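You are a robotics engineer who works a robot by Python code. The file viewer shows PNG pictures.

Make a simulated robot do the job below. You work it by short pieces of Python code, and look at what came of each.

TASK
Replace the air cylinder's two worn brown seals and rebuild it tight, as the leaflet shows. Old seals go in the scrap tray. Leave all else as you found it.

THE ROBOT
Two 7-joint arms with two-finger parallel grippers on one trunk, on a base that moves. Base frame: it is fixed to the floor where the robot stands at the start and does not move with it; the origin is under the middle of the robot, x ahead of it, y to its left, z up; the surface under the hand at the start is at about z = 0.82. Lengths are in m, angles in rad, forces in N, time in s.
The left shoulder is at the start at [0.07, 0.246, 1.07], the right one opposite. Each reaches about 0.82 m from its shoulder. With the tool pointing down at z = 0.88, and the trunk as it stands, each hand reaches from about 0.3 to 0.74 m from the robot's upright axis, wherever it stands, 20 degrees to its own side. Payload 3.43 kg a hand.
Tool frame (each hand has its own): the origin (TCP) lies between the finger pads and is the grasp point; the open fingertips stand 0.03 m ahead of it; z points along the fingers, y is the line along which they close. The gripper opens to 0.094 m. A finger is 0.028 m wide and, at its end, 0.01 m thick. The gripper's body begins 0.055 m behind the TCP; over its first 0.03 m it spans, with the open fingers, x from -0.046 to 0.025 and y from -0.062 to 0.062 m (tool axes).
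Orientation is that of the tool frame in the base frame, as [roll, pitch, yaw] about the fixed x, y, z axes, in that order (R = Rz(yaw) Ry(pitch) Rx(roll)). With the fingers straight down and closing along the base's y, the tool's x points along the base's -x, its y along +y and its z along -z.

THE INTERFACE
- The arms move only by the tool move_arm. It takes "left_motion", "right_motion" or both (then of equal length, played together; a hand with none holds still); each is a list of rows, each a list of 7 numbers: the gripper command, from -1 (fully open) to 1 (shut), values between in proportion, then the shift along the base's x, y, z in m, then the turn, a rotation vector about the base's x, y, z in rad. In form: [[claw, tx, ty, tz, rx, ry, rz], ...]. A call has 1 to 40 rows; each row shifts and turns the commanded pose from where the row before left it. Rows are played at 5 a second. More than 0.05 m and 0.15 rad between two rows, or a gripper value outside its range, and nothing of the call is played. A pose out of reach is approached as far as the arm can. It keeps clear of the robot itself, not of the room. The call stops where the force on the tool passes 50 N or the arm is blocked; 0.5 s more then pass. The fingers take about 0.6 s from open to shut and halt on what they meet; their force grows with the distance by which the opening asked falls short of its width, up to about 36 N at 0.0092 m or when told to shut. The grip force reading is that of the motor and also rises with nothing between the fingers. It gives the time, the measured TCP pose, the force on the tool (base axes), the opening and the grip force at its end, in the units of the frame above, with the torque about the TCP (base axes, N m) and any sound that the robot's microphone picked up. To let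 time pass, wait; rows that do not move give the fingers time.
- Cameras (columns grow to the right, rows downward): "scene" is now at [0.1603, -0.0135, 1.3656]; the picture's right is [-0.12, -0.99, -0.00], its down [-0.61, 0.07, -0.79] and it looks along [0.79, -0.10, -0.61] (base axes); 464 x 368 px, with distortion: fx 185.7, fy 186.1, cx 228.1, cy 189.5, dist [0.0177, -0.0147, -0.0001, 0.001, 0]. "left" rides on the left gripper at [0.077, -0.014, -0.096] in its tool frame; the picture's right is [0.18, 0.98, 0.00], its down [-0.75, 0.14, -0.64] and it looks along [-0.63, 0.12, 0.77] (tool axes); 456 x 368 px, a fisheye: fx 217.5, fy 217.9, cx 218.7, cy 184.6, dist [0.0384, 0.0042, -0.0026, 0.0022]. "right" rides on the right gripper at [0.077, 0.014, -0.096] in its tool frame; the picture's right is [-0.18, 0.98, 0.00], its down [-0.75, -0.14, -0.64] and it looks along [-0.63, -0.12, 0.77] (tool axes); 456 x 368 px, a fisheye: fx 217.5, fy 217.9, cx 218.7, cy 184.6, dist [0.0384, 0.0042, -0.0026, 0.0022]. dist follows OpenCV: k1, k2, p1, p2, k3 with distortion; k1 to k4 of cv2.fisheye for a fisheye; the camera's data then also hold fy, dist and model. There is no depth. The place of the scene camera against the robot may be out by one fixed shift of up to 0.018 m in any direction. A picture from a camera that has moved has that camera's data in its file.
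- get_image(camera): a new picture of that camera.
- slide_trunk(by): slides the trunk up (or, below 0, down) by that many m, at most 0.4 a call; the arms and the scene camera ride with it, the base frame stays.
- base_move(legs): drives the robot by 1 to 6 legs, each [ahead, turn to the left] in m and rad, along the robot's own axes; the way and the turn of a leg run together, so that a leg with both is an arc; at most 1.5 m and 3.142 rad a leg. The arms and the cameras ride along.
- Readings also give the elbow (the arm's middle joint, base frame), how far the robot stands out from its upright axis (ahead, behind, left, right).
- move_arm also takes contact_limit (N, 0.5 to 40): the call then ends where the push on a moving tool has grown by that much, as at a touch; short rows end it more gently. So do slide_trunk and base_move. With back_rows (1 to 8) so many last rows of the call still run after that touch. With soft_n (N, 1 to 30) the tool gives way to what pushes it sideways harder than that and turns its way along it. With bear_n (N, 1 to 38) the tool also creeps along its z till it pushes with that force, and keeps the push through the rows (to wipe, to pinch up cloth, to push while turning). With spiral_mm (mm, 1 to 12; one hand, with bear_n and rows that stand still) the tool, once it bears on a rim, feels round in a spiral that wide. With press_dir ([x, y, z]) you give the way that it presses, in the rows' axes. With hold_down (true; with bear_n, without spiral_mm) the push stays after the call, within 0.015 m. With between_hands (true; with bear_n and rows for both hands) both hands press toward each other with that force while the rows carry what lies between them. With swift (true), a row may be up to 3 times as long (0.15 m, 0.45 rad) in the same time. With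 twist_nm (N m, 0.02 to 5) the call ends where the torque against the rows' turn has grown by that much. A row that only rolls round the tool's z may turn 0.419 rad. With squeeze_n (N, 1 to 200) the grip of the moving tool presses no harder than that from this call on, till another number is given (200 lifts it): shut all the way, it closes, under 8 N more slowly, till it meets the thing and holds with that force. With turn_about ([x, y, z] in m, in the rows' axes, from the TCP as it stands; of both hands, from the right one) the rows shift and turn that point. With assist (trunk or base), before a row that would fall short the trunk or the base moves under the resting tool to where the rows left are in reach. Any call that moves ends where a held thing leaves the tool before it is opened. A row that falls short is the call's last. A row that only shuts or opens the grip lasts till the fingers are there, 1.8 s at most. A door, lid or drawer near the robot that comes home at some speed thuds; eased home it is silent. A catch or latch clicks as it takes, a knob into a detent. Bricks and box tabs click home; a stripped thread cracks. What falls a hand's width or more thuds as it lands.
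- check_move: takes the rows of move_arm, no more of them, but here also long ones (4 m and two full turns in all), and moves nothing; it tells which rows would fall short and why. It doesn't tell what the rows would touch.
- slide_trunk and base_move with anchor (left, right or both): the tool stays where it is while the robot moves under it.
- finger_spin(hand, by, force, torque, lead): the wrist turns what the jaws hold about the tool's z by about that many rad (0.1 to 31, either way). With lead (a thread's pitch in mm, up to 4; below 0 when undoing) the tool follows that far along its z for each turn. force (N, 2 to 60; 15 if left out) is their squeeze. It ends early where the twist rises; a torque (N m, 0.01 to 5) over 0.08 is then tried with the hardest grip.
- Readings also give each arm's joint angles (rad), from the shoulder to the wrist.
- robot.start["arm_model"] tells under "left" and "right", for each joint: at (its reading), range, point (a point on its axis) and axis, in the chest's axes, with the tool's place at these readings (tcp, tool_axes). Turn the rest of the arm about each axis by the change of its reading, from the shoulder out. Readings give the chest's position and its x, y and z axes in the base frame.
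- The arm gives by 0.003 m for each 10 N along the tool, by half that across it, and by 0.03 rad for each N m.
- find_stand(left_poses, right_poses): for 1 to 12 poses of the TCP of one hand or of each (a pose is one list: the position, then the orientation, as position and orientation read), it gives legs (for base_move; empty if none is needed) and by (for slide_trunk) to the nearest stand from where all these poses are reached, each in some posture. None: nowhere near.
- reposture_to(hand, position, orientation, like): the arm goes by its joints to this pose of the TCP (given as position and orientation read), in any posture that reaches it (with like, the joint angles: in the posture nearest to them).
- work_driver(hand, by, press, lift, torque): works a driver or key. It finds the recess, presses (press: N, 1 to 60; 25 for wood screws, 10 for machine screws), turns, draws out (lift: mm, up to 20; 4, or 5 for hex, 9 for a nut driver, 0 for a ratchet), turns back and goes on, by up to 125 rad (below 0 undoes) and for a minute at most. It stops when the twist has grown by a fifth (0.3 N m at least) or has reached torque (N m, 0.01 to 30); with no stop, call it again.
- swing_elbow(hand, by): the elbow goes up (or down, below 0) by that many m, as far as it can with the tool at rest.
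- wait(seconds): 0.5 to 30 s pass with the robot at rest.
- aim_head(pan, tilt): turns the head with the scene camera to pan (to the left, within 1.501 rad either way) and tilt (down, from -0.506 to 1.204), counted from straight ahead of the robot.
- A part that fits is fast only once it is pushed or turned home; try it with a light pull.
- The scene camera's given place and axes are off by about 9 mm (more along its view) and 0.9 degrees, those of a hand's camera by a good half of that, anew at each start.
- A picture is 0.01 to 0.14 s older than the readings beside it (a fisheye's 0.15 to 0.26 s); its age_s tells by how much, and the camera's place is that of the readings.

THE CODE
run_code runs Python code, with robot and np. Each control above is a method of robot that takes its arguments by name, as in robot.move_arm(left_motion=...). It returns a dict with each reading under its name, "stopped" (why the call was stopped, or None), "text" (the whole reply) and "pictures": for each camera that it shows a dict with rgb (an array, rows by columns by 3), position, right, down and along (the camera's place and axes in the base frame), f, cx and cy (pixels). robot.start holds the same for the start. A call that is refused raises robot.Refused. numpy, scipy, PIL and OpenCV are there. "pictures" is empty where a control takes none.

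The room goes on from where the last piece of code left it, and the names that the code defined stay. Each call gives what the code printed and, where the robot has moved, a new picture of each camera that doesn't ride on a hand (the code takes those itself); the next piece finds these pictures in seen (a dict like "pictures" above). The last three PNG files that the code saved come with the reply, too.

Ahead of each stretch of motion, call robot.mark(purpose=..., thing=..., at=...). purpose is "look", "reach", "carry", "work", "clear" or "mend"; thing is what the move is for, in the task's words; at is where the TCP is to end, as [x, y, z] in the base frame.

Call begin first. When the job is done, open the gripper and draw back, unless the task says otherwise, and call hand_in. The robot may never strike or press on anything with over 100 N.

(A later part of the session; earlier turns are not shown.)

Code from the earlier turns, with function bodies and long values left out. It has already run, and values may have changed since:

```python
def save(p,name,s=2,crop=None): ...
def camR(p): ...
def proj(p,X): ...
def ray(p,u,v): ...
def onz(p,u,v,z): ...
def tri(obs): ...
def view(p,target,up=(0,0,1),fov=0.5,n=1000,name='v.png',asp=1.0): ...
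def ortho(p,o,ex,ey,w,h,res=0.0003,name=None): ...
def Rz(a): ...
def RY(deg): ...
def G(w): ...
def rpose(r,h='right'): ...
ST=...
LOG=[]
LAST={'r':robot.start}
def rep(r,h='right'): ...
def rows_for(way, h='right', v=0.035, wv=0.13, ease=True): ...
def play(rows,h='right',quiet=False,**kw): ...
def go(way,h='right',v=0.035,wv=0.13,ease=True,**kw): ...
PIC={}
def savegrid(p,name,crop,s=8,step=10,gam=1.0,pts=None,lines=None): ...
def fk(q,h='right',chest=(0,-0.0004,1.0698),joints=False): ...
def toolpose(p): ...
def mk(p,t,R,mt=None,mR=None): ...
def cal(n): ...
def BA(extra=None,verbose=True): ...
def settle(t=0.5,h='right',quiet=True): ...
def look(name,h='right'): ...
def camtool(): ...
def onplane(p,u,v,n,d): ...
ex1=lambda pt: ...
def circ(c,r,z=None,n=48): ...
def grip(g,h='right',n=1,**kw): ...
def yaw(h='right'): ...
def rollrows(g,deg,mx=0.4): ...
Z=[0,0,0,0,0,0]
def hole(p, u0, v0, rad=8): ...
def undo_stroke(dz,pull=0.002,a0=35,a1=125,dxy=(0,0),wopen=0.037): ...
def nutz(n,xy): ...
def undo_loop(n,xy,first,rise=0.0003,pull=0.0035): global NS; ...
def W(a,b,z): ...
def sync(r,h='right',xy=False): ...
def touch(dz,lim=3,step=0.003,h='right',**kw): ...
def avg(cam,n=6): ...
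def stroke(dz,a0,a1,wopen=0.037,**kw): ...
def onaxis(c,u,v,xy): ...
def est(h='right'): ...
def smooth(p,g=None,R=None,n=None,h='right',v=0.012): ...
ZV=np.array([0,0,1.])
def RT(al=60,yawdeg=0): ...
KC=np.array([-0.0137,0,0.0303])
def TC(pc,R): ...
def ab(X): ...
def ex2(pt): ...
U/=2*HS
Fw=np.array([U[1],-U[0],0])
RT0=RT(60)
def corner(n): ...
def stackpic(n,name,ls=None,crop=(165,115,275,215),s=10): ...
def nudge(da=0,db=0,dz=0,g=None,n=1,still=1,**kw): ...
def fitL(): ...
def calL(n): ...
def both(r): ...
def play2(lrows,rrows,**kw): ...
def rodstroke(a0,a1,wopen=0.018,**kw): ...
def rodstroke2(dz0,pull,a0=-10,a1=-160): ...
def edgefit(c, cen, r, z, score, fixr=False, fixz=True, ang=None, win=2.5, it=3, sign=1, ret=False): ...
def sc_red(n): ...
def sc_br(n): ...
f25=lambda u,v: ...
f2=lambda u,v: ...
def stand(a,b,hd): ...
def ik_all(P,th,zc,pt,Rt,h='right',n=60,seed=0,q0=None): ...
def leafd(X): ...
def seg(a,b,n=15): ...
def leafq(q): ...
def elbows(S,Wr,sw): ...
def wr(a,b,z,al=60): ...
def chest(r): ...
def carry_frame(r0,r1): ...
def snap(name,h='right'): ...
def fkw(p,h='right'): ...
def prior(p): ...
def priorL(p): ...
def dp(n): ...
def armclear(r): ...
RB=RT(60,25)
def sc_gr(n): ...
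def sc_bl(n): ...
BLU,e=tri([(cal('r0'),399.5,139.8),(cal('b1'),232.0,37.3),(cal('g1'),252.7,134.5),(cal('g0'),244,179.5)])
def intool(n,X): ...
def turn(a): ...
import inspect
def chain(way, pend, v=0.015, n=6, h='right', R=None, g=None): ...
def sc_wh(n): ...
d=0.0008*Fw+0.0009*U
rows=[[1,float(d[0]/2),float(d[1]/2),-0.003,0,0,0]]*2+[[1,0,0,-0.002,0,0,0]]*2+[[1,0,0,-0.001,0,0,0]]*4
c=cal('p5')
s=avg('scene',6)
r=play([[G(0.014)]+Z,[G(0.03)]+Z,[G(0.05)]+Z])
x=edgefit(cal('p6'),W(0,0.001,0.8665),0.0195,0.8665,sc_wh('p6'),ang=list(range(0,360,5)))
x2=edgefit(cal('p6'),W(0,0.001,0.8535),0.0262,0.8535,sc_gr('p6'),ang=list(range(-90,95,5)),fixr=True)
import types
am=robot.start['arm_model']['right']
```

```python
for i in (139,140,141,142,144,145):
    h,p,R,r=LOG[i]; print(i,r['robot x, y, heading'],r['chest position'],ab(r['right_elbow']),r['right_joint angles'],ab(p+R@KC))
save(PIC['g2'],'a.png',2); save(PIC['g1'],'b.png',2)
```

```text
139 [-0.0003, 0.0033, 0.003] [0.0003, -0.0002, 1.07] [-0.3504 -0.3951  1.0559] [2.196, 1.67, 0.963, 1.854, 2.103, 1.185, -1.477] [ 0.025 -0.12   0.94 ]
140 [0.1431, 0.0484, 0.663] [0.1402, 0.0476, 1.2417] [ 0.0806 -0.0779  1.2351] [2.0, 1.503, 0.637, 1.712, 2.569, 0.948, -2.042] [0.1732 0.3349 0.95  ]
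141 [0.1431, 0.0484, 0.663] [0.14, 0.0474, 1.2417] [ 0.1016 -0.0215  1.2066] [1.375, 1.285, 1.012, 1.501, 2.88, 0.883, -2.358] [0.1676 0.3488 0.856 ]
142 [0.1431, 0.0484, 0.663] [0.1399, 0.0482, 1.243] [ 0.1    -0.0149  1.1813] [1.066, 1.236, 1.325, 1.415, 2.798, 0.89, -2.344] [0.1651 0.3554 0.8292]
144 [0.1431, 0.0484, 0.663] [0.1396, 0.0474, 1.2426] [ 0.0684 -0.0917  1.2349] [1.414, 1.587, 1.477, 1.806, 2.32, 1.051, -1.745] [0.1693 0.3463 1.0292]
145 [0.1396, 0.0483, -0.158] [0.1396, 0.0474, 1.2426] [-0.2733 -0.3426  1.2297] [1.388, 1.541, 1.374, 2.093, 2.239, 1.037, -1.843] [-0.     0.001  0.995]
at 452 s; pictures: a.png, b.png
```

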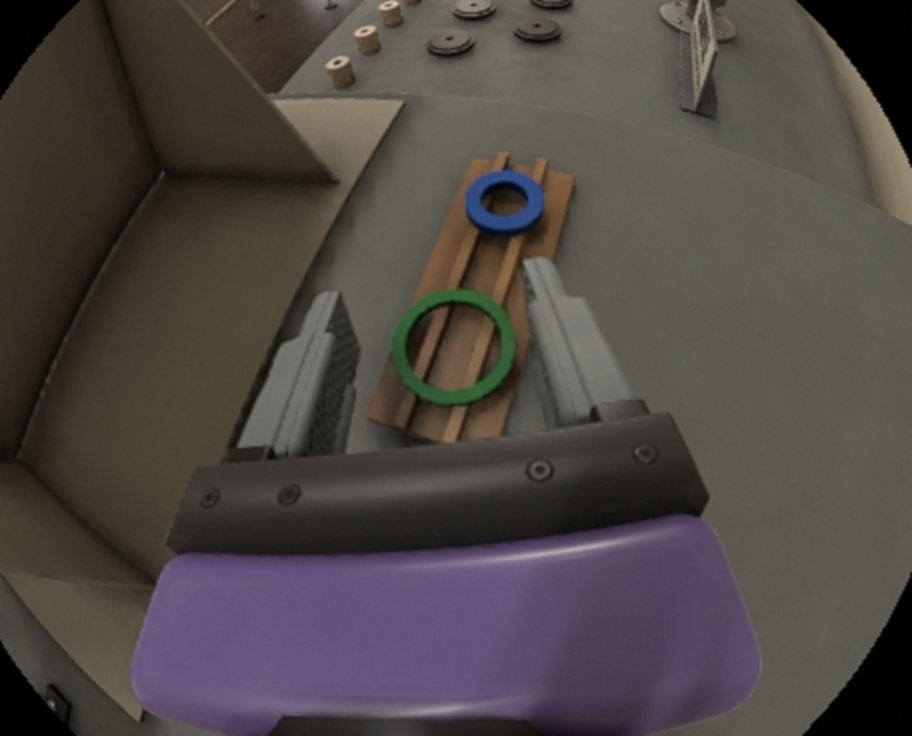

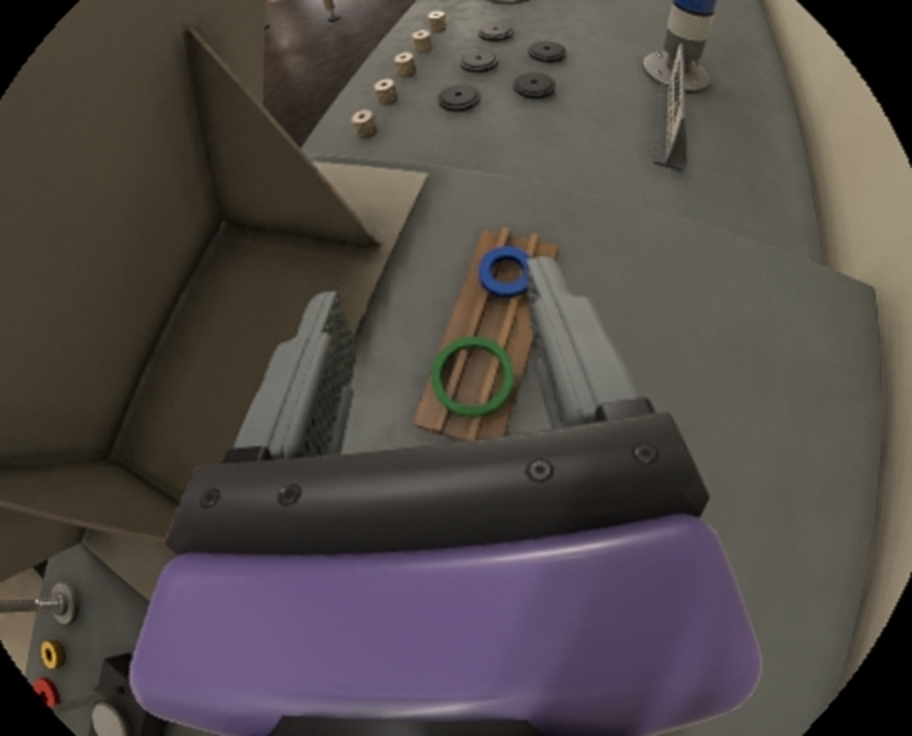

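```python
UB_=RB[:,2].copy(); UB_[2]=0; UB_/=np.linalg.norm(UB_)
robot.mark(purpose='reach',thing='new blue seal',at=[float(x) for x in TC(np.array([BLU[0],BLU[1],0.8312]),RB)])
way=[(TC(W(0.0008,-0.02,1.005),RT0),RT0,G(0.05)),(TC(W(0.02,-0.048,1.024),RT(60,-3)),RT(60,-3),G(0.05)),(TC(W(0.12,-0.10,1.03),RT(60,-22)),RT(60,-22),G(0.052))]
rows=rows_for(way,v=0.025); print(robot.check_move(right_motion=rows)['text'])
r=play(rows); armclear(r)
r=turn(0.82); armclear(r)
p=snap('h1'); dp('h1'); print(corner('h1'))
save(p,'a.png',2)
```

```text
every row is in reach
t 454.2 stop None p [ 0.5834 -0.3499  1.0586] p-cmd mm [-0.6  0.6  1.6] rot err mrad [-3.  1.  2.] F [0.1, -0.1, -0.1] T [-0.01, 0.03, -0.01] w 0.0516 gf 0.1
  > right joints allow a turn about the tool's z of: [4.712, -1.222]
q [ 1.64  1.52  1.26  1.79  2.33  1.   -1.7 ] elbow [-0.2677 -0.34    1.2343] wrist [ 0.0508 -0.2699  1.1543] leaf 0.239 rods 0.159 trunk 1.2405
456.9 None [0.1385, 0.0471, 0.672]
t 457.4 stop None p [0.7326 0.1037 1.0582] p-cmd mm [-1.1  0.7  1.2] rot err mrad [-2. -2.  3.] F [0.2, 0.2, 0.8] T [0.0, 0.01, 0.01] w 0.0516 gf 0.0
axis [-0.3981  0.1899  1.2405]
q [ 1.64  1.52  1.26  1.79  2.33  1.   -1.7 ] elbow [ 0.0793 -0.0744  1.2343] wrist [0.2443 0.2068 1.1543] leaf 0.147 rods 0.229 trunk 1.2405
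h1 cam [-1.3 -1.6  2.5] [-2.9 -2.1  3.7] read [-1.1  0.7  1.2] fk [-0.8  0.8  2.1]
[0.1656 0.3728 1.0319]
at 457 s; pictures: scene, a.png
```

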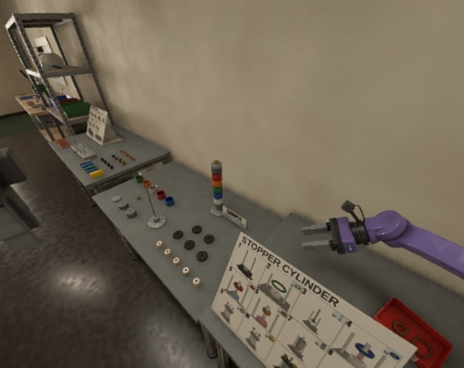

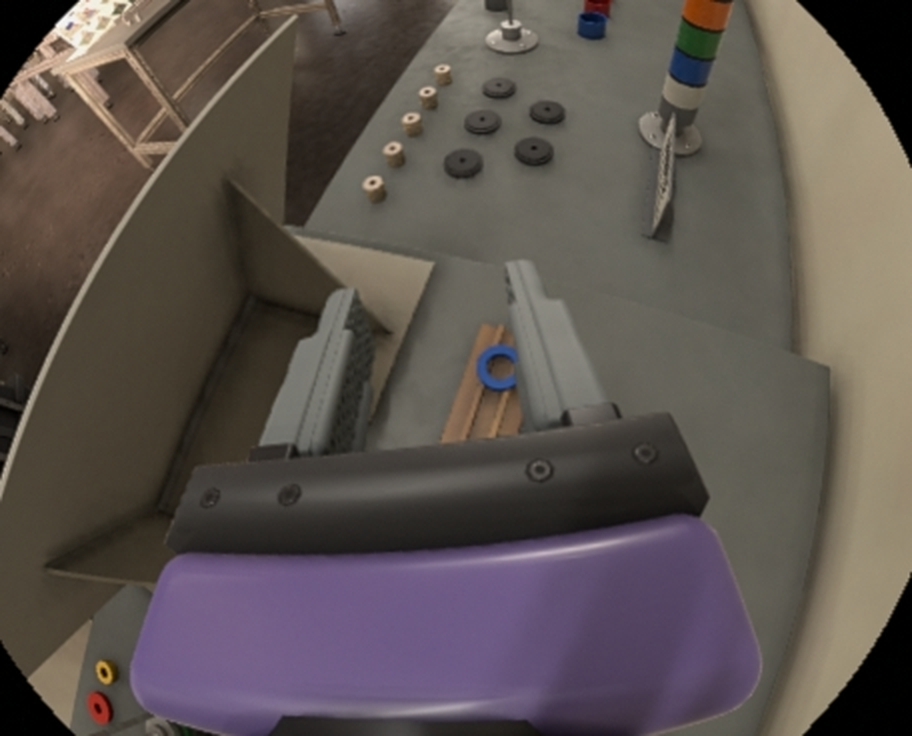

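```python
PB=np.array([BLU[0],BLU[1],0])
pre=TC(PB-0.005*UB_+[0,0,0.856],RB)
rows=chain([(TC(PB-0.03*UB_+[0,0,0.93],RB),RB,G(0.052))],pre,v=0.025,n=5); print(len(rows))
print(robot.check_move(right_motion=rows+[[G(0.052),0,0,-0.025,0,0,0]])['text'])
c0,A=chest(LAST['r']); th=np.arctan2(A[1,0],A[0,0])
sol=ik_all(np.array([c0[0],c0[1],0]),th,c0[2],TC(PB+[0,0,0.8312],RB),RB,n=25,q0=np.array([1.07,1.24,1.32,1.42,2.8,0.89,-2.34]))
for q,J in sol[:25]:
    pts=np.r_[seg(J[1],J[3]),seg(J[3],J[5]),seg(J[5],J[7])]; print(np.round(q,2),ab(J[3]),round(leafd(pts),3))
```

```text
12
every row is in reach
[ 1.04  1.06  1.44  1.3   2.71  0.83 -2.17] [0.1074 0.0351 1.1529] 0.107
[ 1.12  1.05  1.33  1.3   2.8   0.82 -2.22] [0.1106 0.04   1.1607] 0.111
[ 1.1   1.05  1.36  1.3   2.78  0.82 -2.21] [0.1099 0.0389 1.159 ] 0.11
[ 1.05  1.06  1.44  1.3   2.71  0.83 -2.17] [0.1077 0.0354 1.1535] 0.107
[ 0.84  1.06  1.74  1.3   2.48  0.86 -2.05] [0.0978 0.0243 1.1323] 0.099
[ 1.13  1.05  1.31  1.3   2.81  0.82 -2.23] [0.1111 0.041  1.162 ] 0.111
[ 1.12  1.05  1.34  1.3   2.79  0.82 -2.21] [0.1104 0.0398 1.1602] 0.11
[ 0.92  1.06  1.62  1.3   2.57  0.85 -2.1 ] [0.1019 0.0283 1.1407] 0.102
[ 1.13  1.05  1.31  1.3   2.81  0.82 -2.23] [0.1112 0.0411 1.1622] 0.111
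at 457 s; pictures: scene
```

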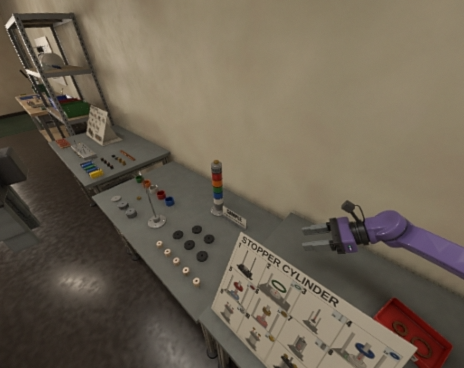

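```python
r=play(rows); armclear(r)
p=look('h2'); dp('h2'); print(corner('h2'))
x=edgefit(cal('h2'),BLU,0.0195,0.8365,sc_bl('h2'),ang=list(range(-100,125,5)))
xi=edgefit(cal('h2'),BLU,0.011,0.8365,sc_bl('h2'),ang=list(range(100,300,5)),sign=-1)
print(intool('h2',[x[0],x[1],x[3]]))
stackpic('h2','a.png',[circ(x,x[2],x[3]),circ(xi,xi[2],xi[3])],crop=(160,120,290,230),s=8)
```

```text
t 460.2 stop None p [0.7428 0.1595 0.8852] p-cmd mm [-1.4 -0.6  2.2] rot err mrad [-2. -2.  6.] F [-0.5, 0.2, 0.5] T [0.02, 0.02, 0.02] w 0.0516 gf 0.0
  > right joints allow a turn about the tool's z of: [5.236, -1.047]
q [ 1.07  1.13  1.47  1.39  2.63  0.83 -2.09] elbow [0.1079 0.0191 1.1657] wrist [0.2431 0.2639 0.98  ] leaf 0.12 rods 0.183 trunk 1.2405
h2 cam [-1.8 -1.3  1.2] [-2.  -1.9  7.8] read [-1.6 -0.7  2.2] fk [-1.5 -0.1  1.7]
[0.1648 0.4301 0.8577]
fit [0.1648 0.434  0.8365] r 0.0202 n 45 rms 0.2
fit [0.1649 0.4339 0.8365] r 0.0114 n 40 rms 0.15
[  1.6   3.6 -21.2]
h2 corner [0.1648 0.4301 0.8577] cmd [0.1664 0.4312 0.856 ]
at 461 s; pictures: scene, a.png
```

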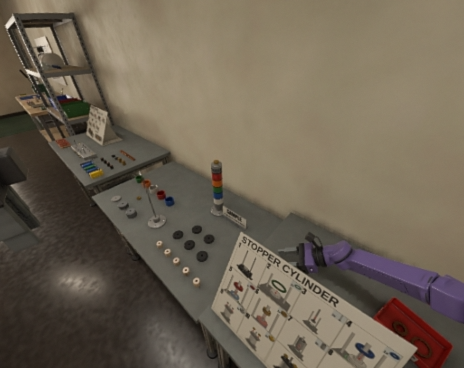

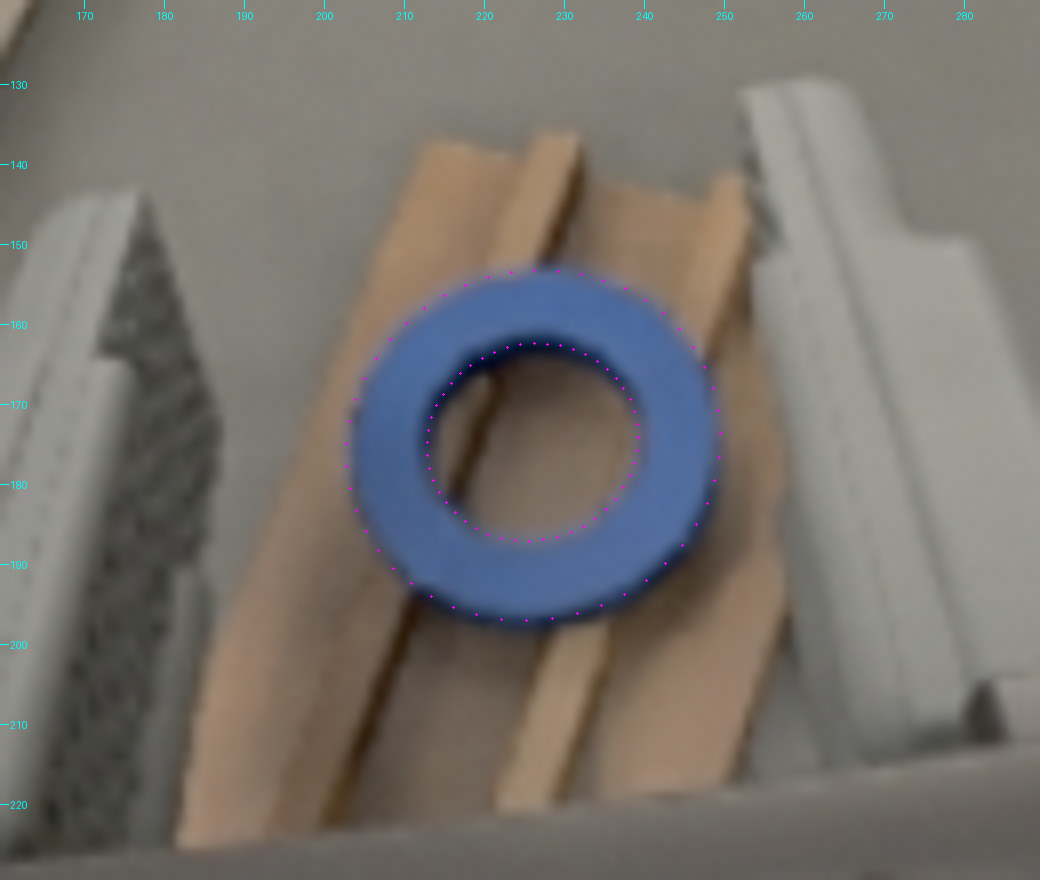

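```python
yB=RB[:,1]
tgt=ST['right']['p']+0.0012*yB+0.0040*UB_; tgt[2]=TC(np.array([0,0,0.8315]),RB)[2]
r=play(smooth(tgt,g=G(0.050),n=7)+[[G(0.05)]+Z])
p=look('h3'); dp('h3'); print(corner('h3'))
x=edgefit(cal('h3'),W(0.1648,0.434,0),0.0195,0.8365,sc_bl('h3'),ang=list(range(-100,125,5)))
xi=edgefit(cal('h3'),W(0.1648,0.434,0),0.011,0.8365,sc_bl('h3'),ang=list(range(100,300,5)),sign=-1)
print(intool('h3',[x[0],x[1],x[3]]))
stackpic('h3','a.png',[circ(x,x[2],x[3]),circ(xi,xi[2],xi[3])],crop=(160,120,290,230),s=8)
```

```text
t 462.4 stop None p [0.7427 0.1631 0.8605] p-cmd mm [-1.7 -1.2  2. ] rot err mrad [-2. -0.  8.] F [0.6, -0.1, -0.1] T [-0.01, -0.01, 0.05] w 0.0503 gf 0.0
  > right joints allow a turn about the tool's z of: [5.236, -1.047]
h3 cam [-1.2 -0.2  1.3] [-0.8 -1.1  9.5] read [-1.5 -1.2  1.8] fk [-2.5  0.6  1.8]
[0.164  0.4346 0.8331]
fit [0.1639 0.4339 0.8365] r 0.0202 n 45 rms 0.24
fit [0.1639 0.434  0.8365] r 0.0118 n 40 rms 0.15
[-0.4 -0.6  3.4]
h3 corner [0.164  0.4346 0.8331] cmd [0.1658 0.4353 0.8315]
at 463 s; pictures: scene, a.png
```

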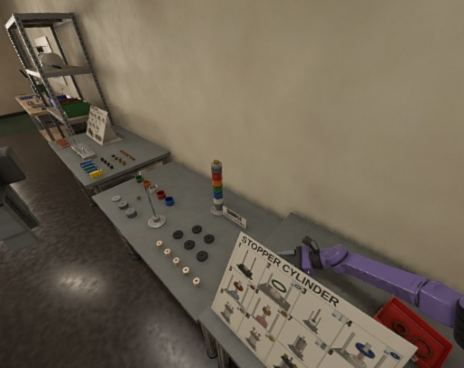

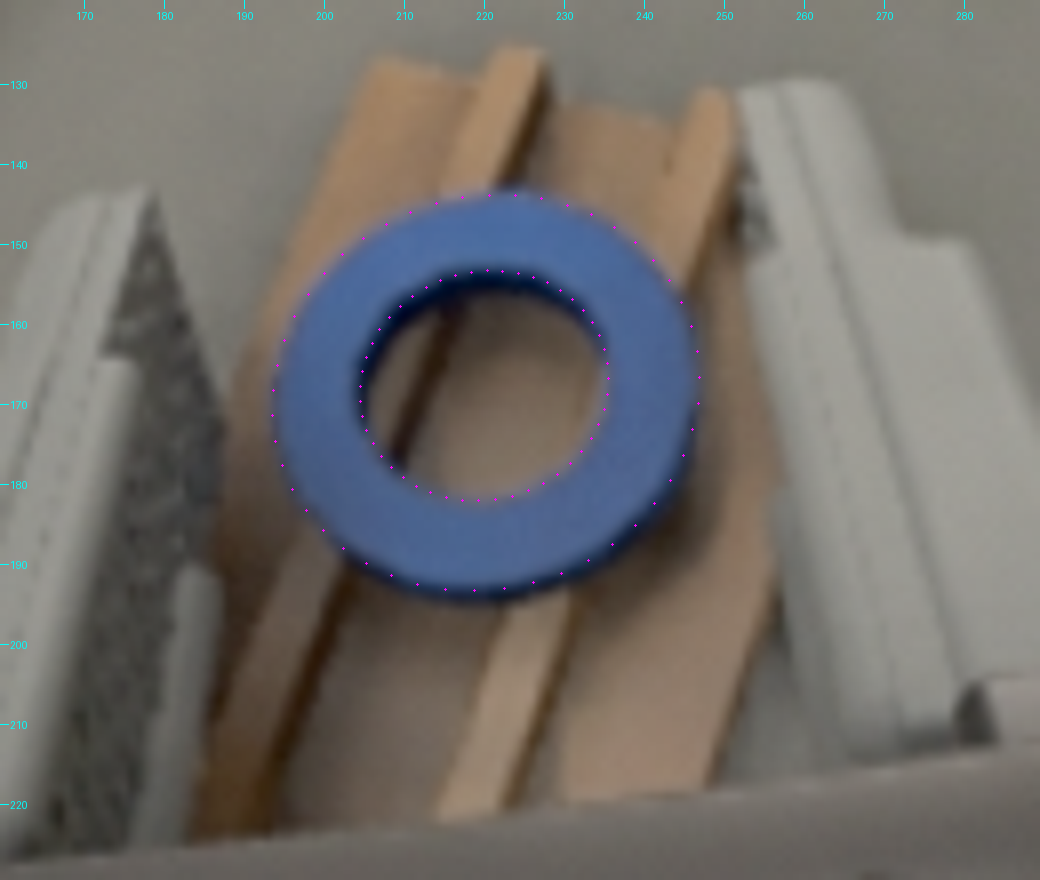

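```python
d=-0.0003*yB+0.0002*UB_-0.0023*ZV
r=play([[G(0.048),*map(float,d/2),0,0,0]]*2+[[G(0.046)]+Z,[1]+Z,[1]+Z],squeeze_n=14)
p=look('h4'); dp('h4'); print(corner('h4'),LAST['r']['right_mean force'])
x=edgefit(cal('h4'),W(0.164,0.434,0),0.0195,0.8365,sc_bl('h4'),ang=list(range(-70,60,5))+list(range(120,125,5)))
xi=edgefit(cal('h4'),W(0.164,0.434,0),0.011,0.8365,sc_bl('h4'),ang=list(range(100,300,5)),sign=-1)
print(intool('h4',[xi[0],xi[1],xi[3]]))
stackpic('h4','a.png',[circ(x,x[2],x[3]),circ(xi,xi[2],xi[3])],crop=(160,120,290,230),s=8)
```

```text
t 464.4 stop None p [0.7426 0.1637 0.8573] p-cmd mm [-1.5 -0.7  1.1] rot err mrad [-2. -1.  7.] F [0.2, -0.4, 0.6] T [0.04, -0.02, -0.02] w 0.0385 gf 13.2
  > right joints allow a turn about the tool's z of: [5.236, -1.047]
h4 cam [-0.7 -0.7  1.7] [-2.3 -0.5 10.6] read [-1.5 -0.8  1.1] fk [-1.5  0.5  2.4]
[0.1641 0.4347 0.8309] [-0.09, 0.13, 0.17]
fit [0.1635 0.4347 0.8365] r 0.0201 n 27 rms 0.63
fit [0.164  0.4346 0.8365] r 0.0118 n 40 rms 0.26
[-0.2  0.   5.6]
h4 corner [0.1641 0.4347 0.8309] cmd [0.1654 0.4354 0.8292]
at 465 s; pictures: scene, a.png
```

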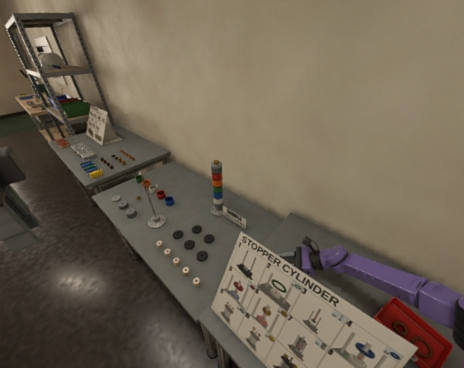

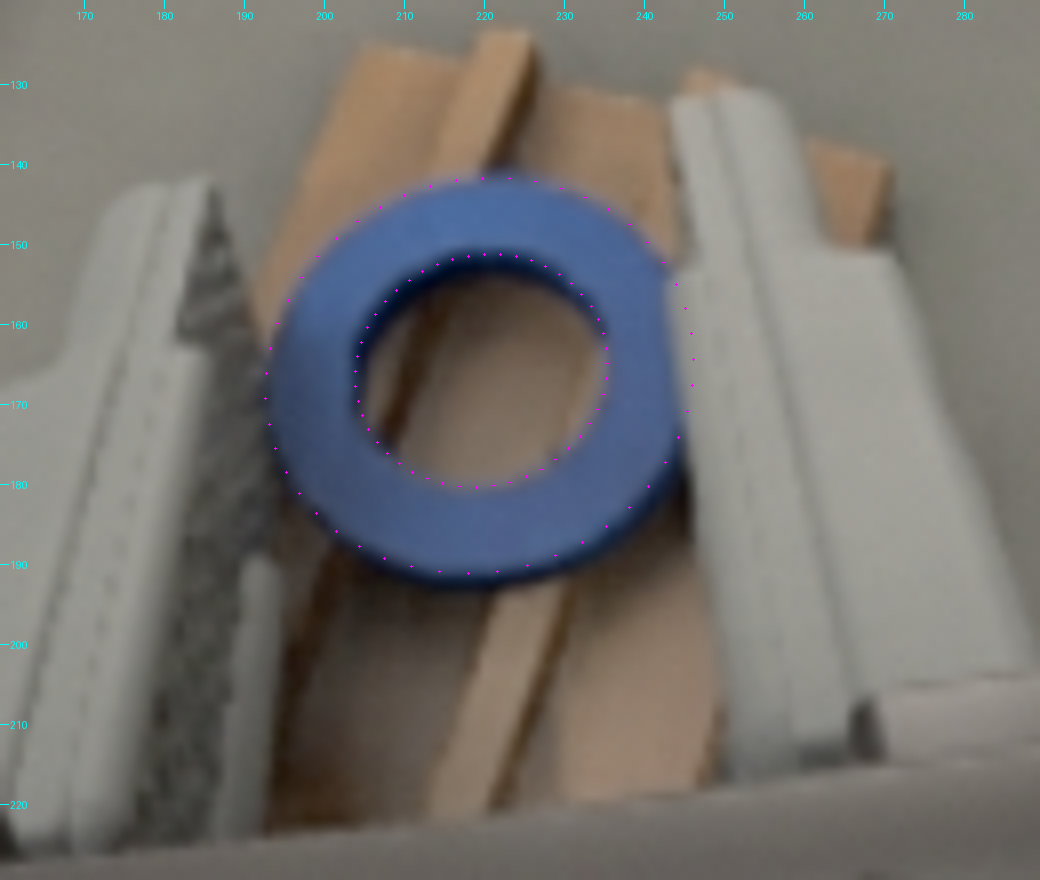

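```python
robot.mark(purpose='carry',thing='new blue seal',at=[float(x) for x in TC(W(0,0,0.868),RT0)])
way=[(TC(W(0.1654,0.4354,0.86),RB),RB,1),(TC(W(0.167,0.365,1.035),RB),RB,1)]
r=go(way,v=0.025); armclear(r)
p=snap('h5')
r=turn(-0.82); armclear(r); print(ab(ST['right']['p']+ST['right']['R']@KC))
rows=chain([],TC(W(0.0005,0.0005,1.024),RT0),v=0.022,n=6,R=RT0); print(len(rows),robot.check_move(right_motion=rows)['text'])
r=play(rows); armclear(r)
p=look('h6'); dp('h6'); k=corner('h6')
xi=edgefit(cal('h6'),W(k[0],k[1],0),0.0118,k[2]+0.0056,sc_bl('h6'),ang=list(range(100,300,5)),sign=-1)
print(intool('h6',[xi[0],xi[1],xi[3]]))
stackpic('h6','a.png',[circ(xi,xi[2],xi[3]),circ(W(-0.0003,0.001,0),0.005,1.008)],crop=(160,120,290,230),s=8)
```

```text
t 467.7 stop None p [0.7315 0.0965 1.0647] p-cmd mm [-1.   1.5  2.7] rot err mrad [-2. -0.  8.] F [-0.6, 0.3, 0.1] T [-0.03, 0.0, 0.01] w 0.0385 gf 13.4
  > right joints allow a turn about the tool's z of: [4.538, -1.222]
q [ 1.28  1.55  1.65  1.81  2.3   1.04 -1.68] elbow [ 0.074  -0.0809  1.2322] wrist [0.2437 0.1999 1.1608] leaf 0.145 rods 0.229 trunk 1.2401
470.6 None [0.1381, 0.0474, -0.16]
t 471.1 stop None p [ 0.5735 -0.3569  1.0655] p-cmd mm [-0.   1.9  3.5] rot err mrad [-3.  3. -0.] F [0.3, 0.1, -0.2] T [0.02, -0.01, -0.01] w 0.0385 gf 13.2
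axis [-0.3991  0.19    1.2401]
q [ 1.28  1.56  1.64  1.81  2.3   1.02 -1.67] elbow [-0.2816 -0.3422  1.2326] wrist [ 0.0399 -0.2773  1.1609] leaf 0.243 rods 0.161 trunk 1.2401
[ 0.1115 -0.1102  1.035 ]
12 every row is in reach
t 474.1 stop None p [ 0.4914 -0.2302  1.0533] p-cmd mm [-0.9  1.9  2.3] rot err mrad [-4. -1. -2.] F [-0.9, 0.4, 0.4] T [0.02, -0.02, 0.01] w 0.0385 gf 13.6
  > right joints allow a turn about the tool's z of: [4.712, -1.222]
q [ 1.29  1.56  1.57  2.13  2.21  1.09 -1.76] elbow [-0.2835 -0.3423  1.2314] wrist [-9.0000e-04 -1.8020e-01  1.1503e+00] leaf 0.122 rods 0.049 trunk 1.2401
h6 cam [0.6 1.2 2.7] [-5.3 -0.1  1. ] read [-0.9  1.9  2.3] fk [-0.   3.2  3.4]
fit [-3.0000e-04  2.0000e-03  1.0323e+00] r 0.0115 n 40 rms 0.22
[-0.3 -0.4  5.6]
h6 corner [0.     0.0024 1.0267] cmd [5.000e-04 5.000e-04 1.024e+00]
at 475 s; pictures: scene, a.png
```

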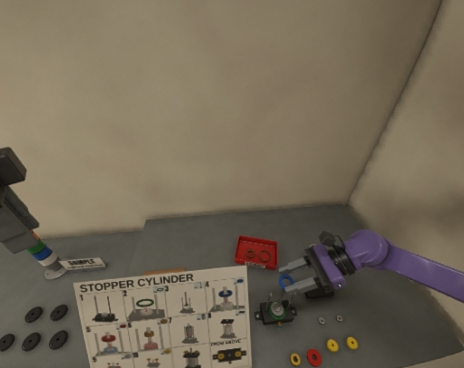

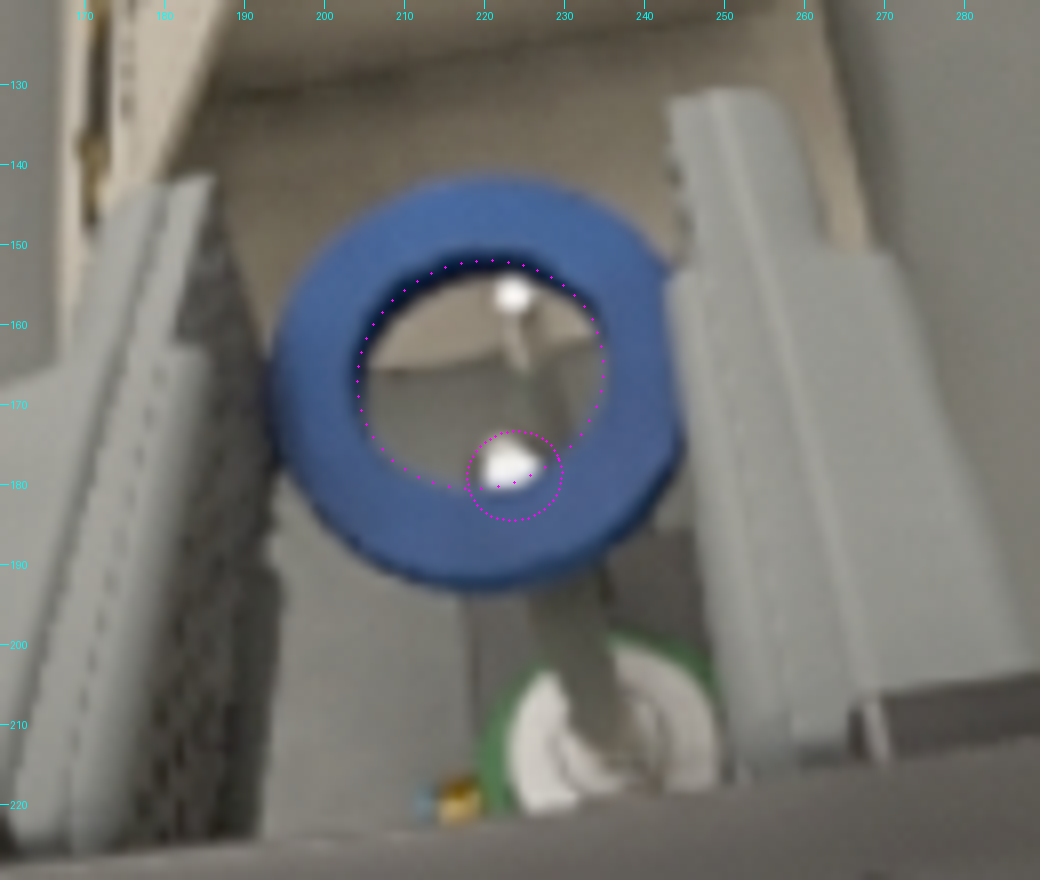

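```python
rows=chain([],TC(W(0.0005,0.0,0.8825),RT0),v=0.02,n=6)
r=play(rows); armclear(r)
p=look('h7'); dp('h7'); k=corner('h7')
xi=edgefit(cal('h7'),W(k[0],k[1],0),0.0118,k[2]+0.0056,sc_bl('h7'),ang=list(range(100,300,5)),sign=-1)
print(intool('h7',[xi[0],xi[1],xi[3]]))
PC=W(-0.0004,0.0012,0)
stackpic('h7','a.png',[circ(PC,0.005,1.008),circ(PC,0.0195,0.8667),circ(PC,0.0103,0.875),circ(PC,0.005,0.9),circ(PC,0.005,0.93)],crop=(170,115,270,215),s=10)
save(p,'b.png',2)
```

```text
t 477.3 stop None p [ 0.4929 -0.2292  0.9122] p-cmd mm [0.7 3.4 2.7] rot err mrad [-4. -0. -3.] F [-0.1, 0.6, 0.7] T [0.03, -0.01, 0.03] w 0.0385 gf 12.9
  > right joints allow a turn about the tool's z of: [5.411, -0.873]
q [ 1.11  1.36  1.39  1.89  2.37  0.9  -2.09] elbow [-0.2371 -0.3287  1.1952] wrist [-6.0000e-04 -1.8020e-01  1.0089e+00] leaf 0.135 rods 0.048 trunk 1.2401
h7 cam [1.1 3.6 3.1] [-7.3 -1.4  2.4] read [0.8 3.4 2.6] fk [1.2 4.6 4.2]
fit [6.000e-04 3.500e-03 8.913e-01] r 0.0115 n 40 rms 0.24
[-0.3 -0.3  5.6]
h7 corner [0.0009 0.0038 0.8857] cmd [5.000e-04 0.000e+00 8.825e-01]
at 478 s; pictures: scene, a.png, b.png
```

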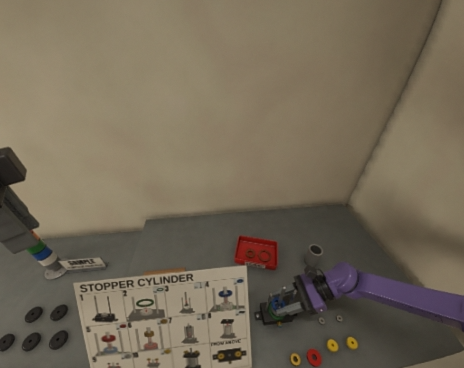

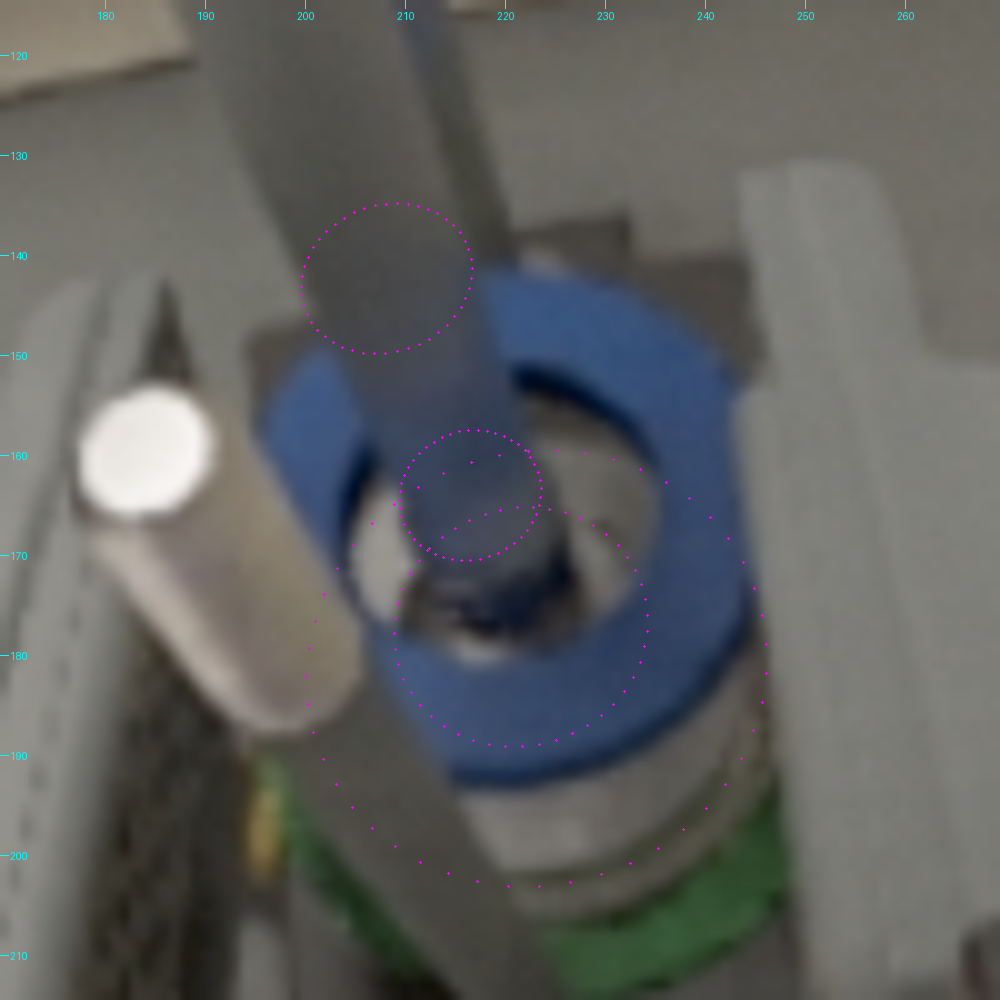

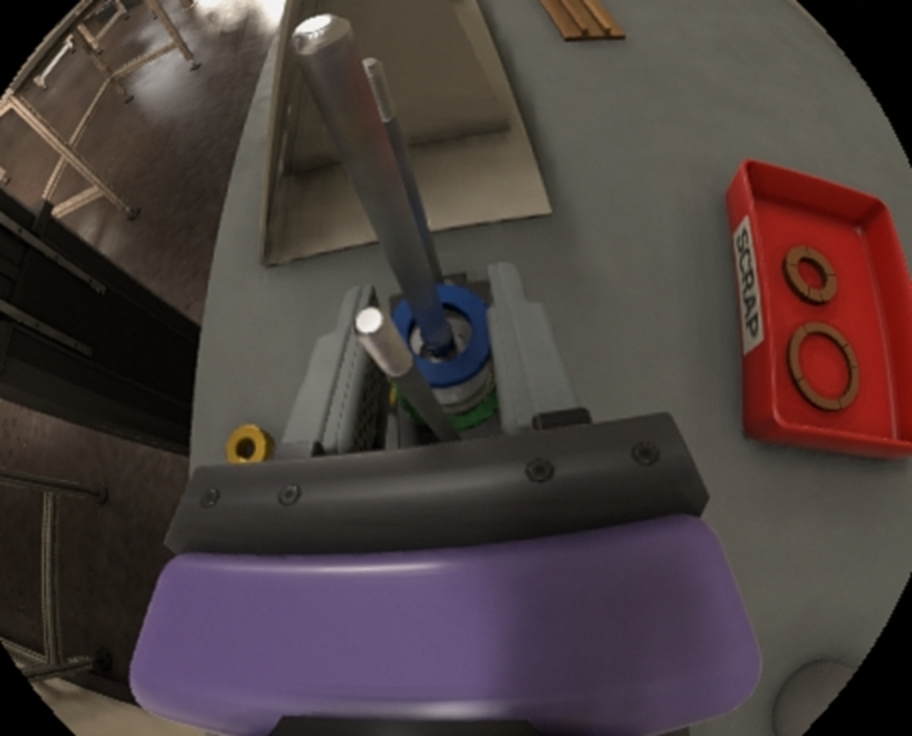

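```python
tgt=ST['right']['p']-0.0010*Fw-0.0014*U-0.007*ZV
r=play(smooth(tgt,n=4)+[[1]+Z])
p=look('h8'); dp('h8'); k=corner('h8')
xi=edgefit(cal('h8'),W(k[0],k[1],0),0.0118,k[2]+0.0056,sc_bl('h8'),ang=list(range(100,300,5)),sign=-1)
print(intool('h8',[xi[0],xi[1],xi[3]]))
PC=W(-0.0005,0.0016,0)
stackpic('h8','a.png',[circ(PC,0.005,1.008),circ(PC,0.0195,0.8667),circ(PC,0.0103,0.875),circ(PC,0.005,0.9),circ(PC,0.005,0.93)],crop=(170,115,270,215),s=10)
```

```text
t 479.1 stop None p [ 0.4907 -0.231   0.906 ] p-cmd mm [-0.2  2.8  3.5] rot err mrad [-4. -0. -3.] F [-0.2, 0.3, -0.8] T [0.01, 0.01, 0.0] w 0.0385 gf 13.8
  > right joints allow a turn about the tool's z of: [5.411, -0.873]
h8 cam [-0.5  1.2  4.2] [-4.8 -1.   2.8] read [-0.   2.7  3.4] fk [0.  2.8 5.1]
fit [-1.200e-03  4.000e-04  8.852e-01] r 0.0114 n 21 rms 0.17
[-0.2 -0.3  5.6]
h8 corner [-1.000e-03  6.000e-04  8.796e-01] cmd [-5.000e-04 -1.400e-03  8.755e-01]
at 480 s; pictures: scene, a.png
```

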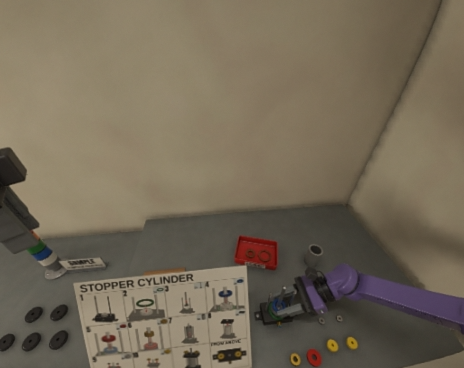

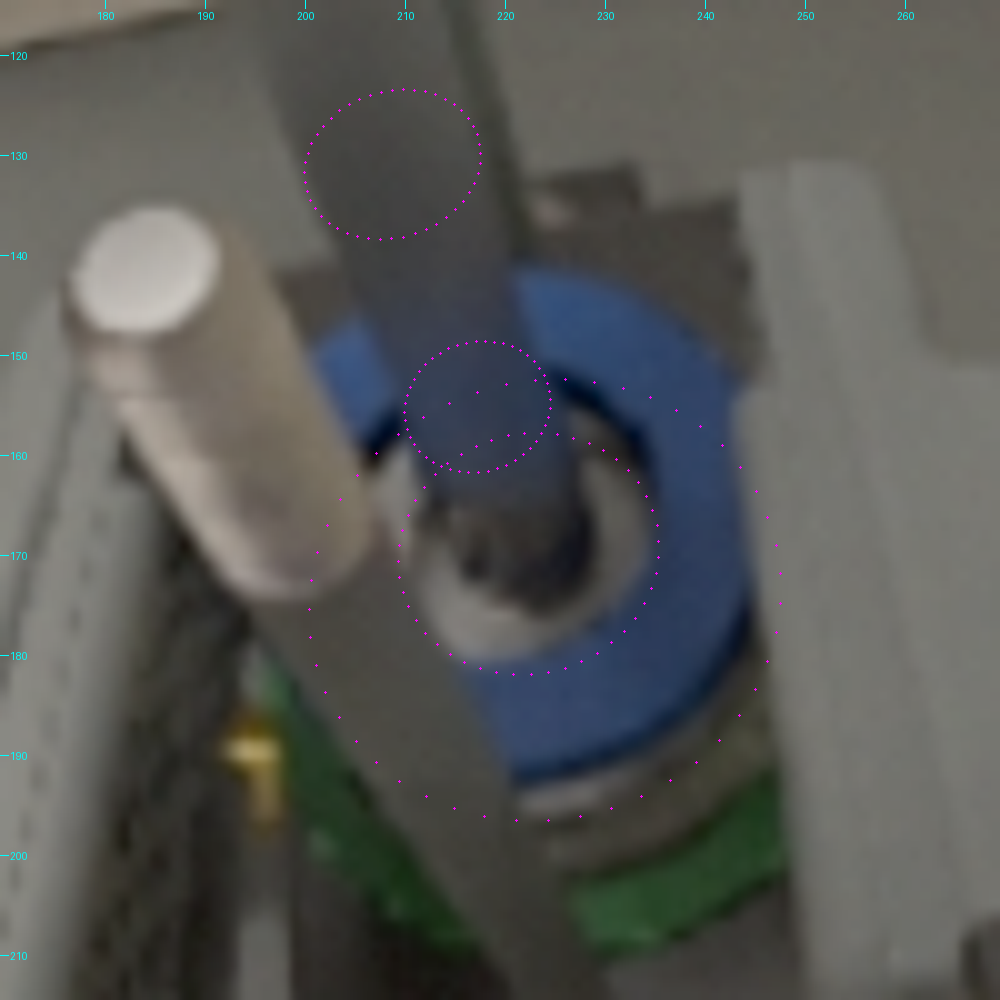

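```python
d=0.0005*Fw+0.0009*U
rows=[[1,float(d[0]),float(d[1]),-0.002,0,0,0]]+[[1,0,0,-0.002,0,0,0]]*7
r=play(rows,contact_limit=3.5)
if r['stopped']: sync(r)
p=look('h9'); dp('h9'); k=corner('h9'); print(k,LAST['r']['right_mean force'])
stackpic('h9','a.png',[circ(PC,0.0195,0.8667),circ(PC,0.0103,0.875),circ(PC,0.005,0.9),circ(PC,0.005,0.93)],crop=(170,115,270,215),s=10)
```

```text
t 481.7 stop None p [ 0.4905 -0.2289  0.8918] p-cmd mm [-1.1  4.1  5.3] rot err mrad [-2. -1. -2.] F [-0.2, -0.2, 2.7] T [0.09, -0.01, 0.0] w 0.0385 gf 13.3
  > right joints allow a turn about the tool's z of: [5.411, -0.873]
h9 cam [-0.7  3.1  3.6] [-5.2  1.3  1.5] read [-1.1  4.1  5.3] fk [0.4 4.2 4.8]
[-0.0011  0.0031  0.864 ] [-0.22, -0.35, 3.35]
h9 corner [-0.0011  0.0031  0.864 ] cmd [-0.000e+00 -5.000e-04  8.595e-01]
at 482 s; pictures: scene, a.png
```

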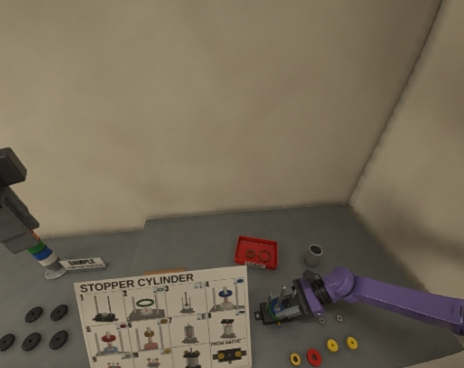

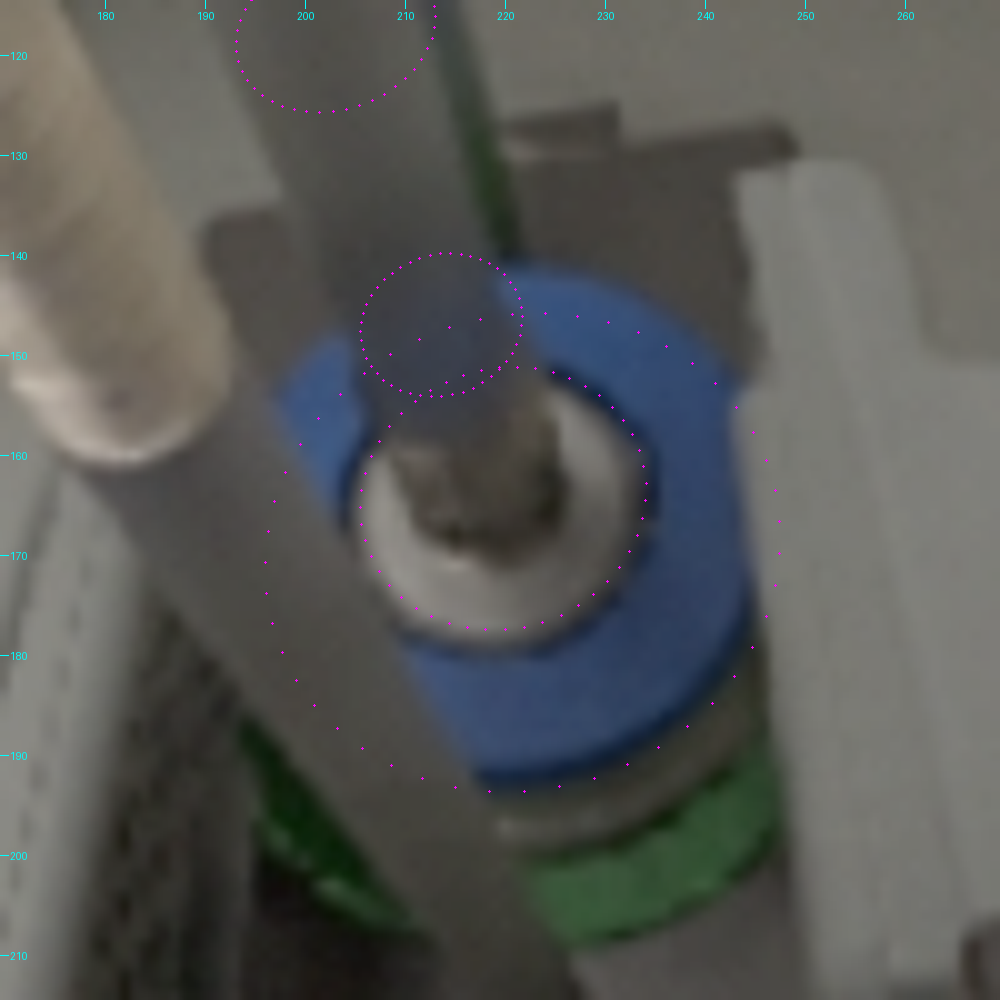

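```python
robot.mark(purpose='clear',thing='new blue seal',at=[float(x) for x in TC(W(0,-0.028,0.992),RT0)])
r=play([[G(0.044),0,0,0.0008,0,0,0],[G(0.052)]+Z,[G(0.052)]+Z])
p=look('h10'); dp('h10')
stackpic('h10','a.png',[circ(PC,0.0195,0.8637),circ(PC,0.0195,0.8737),circ(PC,0.005,0.9),circ(PC,0.005,0.93)],crop=(170,115,270,215),s=10)
RED=W(-0.119,-0.075,0)
way=[(TC(W(0,-0.003,0.93),RT0),RT0,G(0.052)),(TC(W(-0.001,-0.028,0.992),RT0),RT0,G(0.052)),(TC(W(-0.02,-0.04,1.0),RT0),RT0,G(0.052)),(TC(W(-0.075,-0.065,0.97),RT0),RT0,G(0.052)),(TC(W(-0.115,-0.078,0.89),RT0),RT0,G(0.052))]
rows=chain(way,TC(W(-0.119,-0.079,0.843),RT0),v=0.025,n=5); print(len(rows))
print(robot.check_move(right_motion=rows+[[G(0.052),0,0,-0.025,0,0,0]])['text'])
```

```text
t 483.2 stop None p [ 0.4917 -0.2301  0.8891] p-cmd mm [0.1 2.9 1.8] rot err mrad [-2.  1.  1.] F [-0.1, -0.2, -0.1] T [0.02, 0.01, 0.0] w 0.0519 gf 0.0
  > right joints allow a turn about the tool's z of: [5.411, -0.873]
h10 cam [0.7 2.6 2. ] [-4.   0.2 -0. ] read [0.  3.  1.9] fk [0.5 5.1 4. ]
h10 corner [-3.000e-04  3.000e-03  8.629e-01] cmd [-0.000e+00 -5.000e-04  8.603e-01]
19
every row is in reach
at 484 s; pictures: scene, a.png
```

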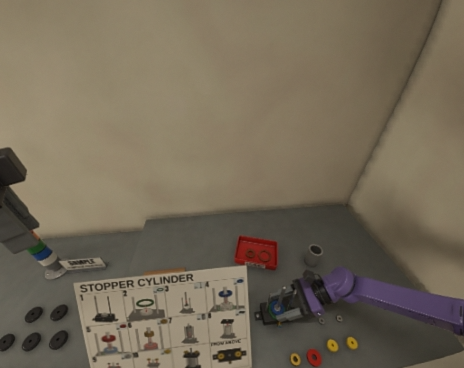

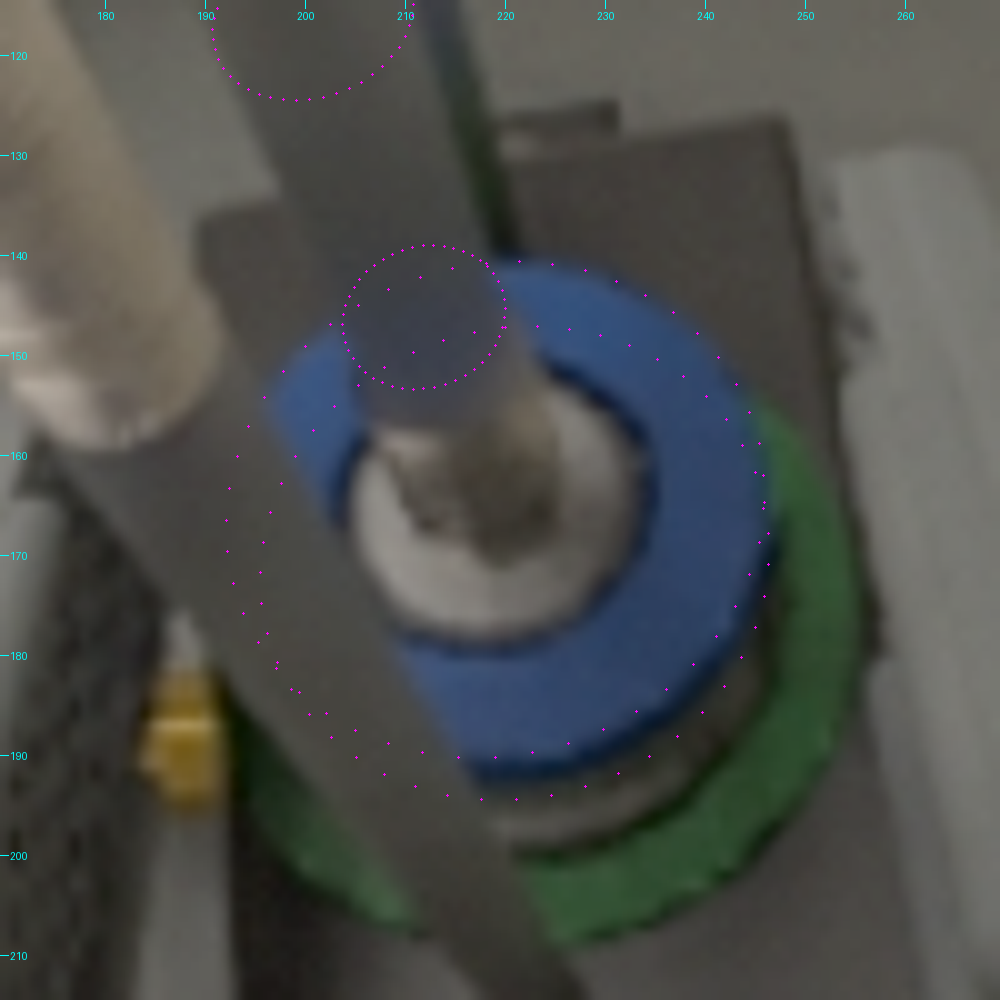

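```python
robot.mark(purpose='reach',thing='red piston ring',at=[float(x) for x in TC(W(-0.119,-0.074,0.8215),RT0)])
r=play(rows); armclear(r)
p=look('i1'); dp('i1'); print(corner('i1'))
x=edgefit(cal('i1'),RED,0.0193,0.826,sc_red('i1'),ang=list(range(-100,125,5)))
print(intool('i1',[x[0],x[1],x[3]]))
stackpic('i1','a.png',[circ(x,x[2],x[3]),circ(x,x[2],0.82),circ(x,0.0065,x[3]),circ(x,0.0065,0.82)],crop=(165,105,285,225),s=8)
save(p,'b.png',2)
```

```text
t 487.9 stop None p [ 0.3601 -0.285   0.8729] p-cmd mm [0.1 2.8 2.9] rot err mrad [-2.  0.  0.] F [-0.3, -0.6, -0.2] T [0.0, -0.01, 0.01] w 0.0519 gf 0.0
  > right joints allow a turn about the tool's z of: [5.411, -0.349]
q [ 1.06  1.65  1.17  1.97  2.44  0.98 -2.52] elbow [-0.3167 -0.3449  1.2268] wrist [-0.1183 -0.26    0.9696] leaf 0.202 rods 0.17 trunk 1.2386
i1 cam [0.8 2.5 2.9] [-3.6 -0.7  1.8] read [0.1 2.8 2.9] fk [1.4 2.1 4.4]
[-0.1187 -0.0765  0.8463]
fit [-0.1205 -0.074   0.826 ] r 0.0193 n 45 rms 0.07
[ -1.7   2.5 -20.3]
i1 corner [-0.1187 -0.0765  0.8463] cmd [-0.119 -0.079  0.843]
at 488 s; pictures: scene, a.png, b.png
```

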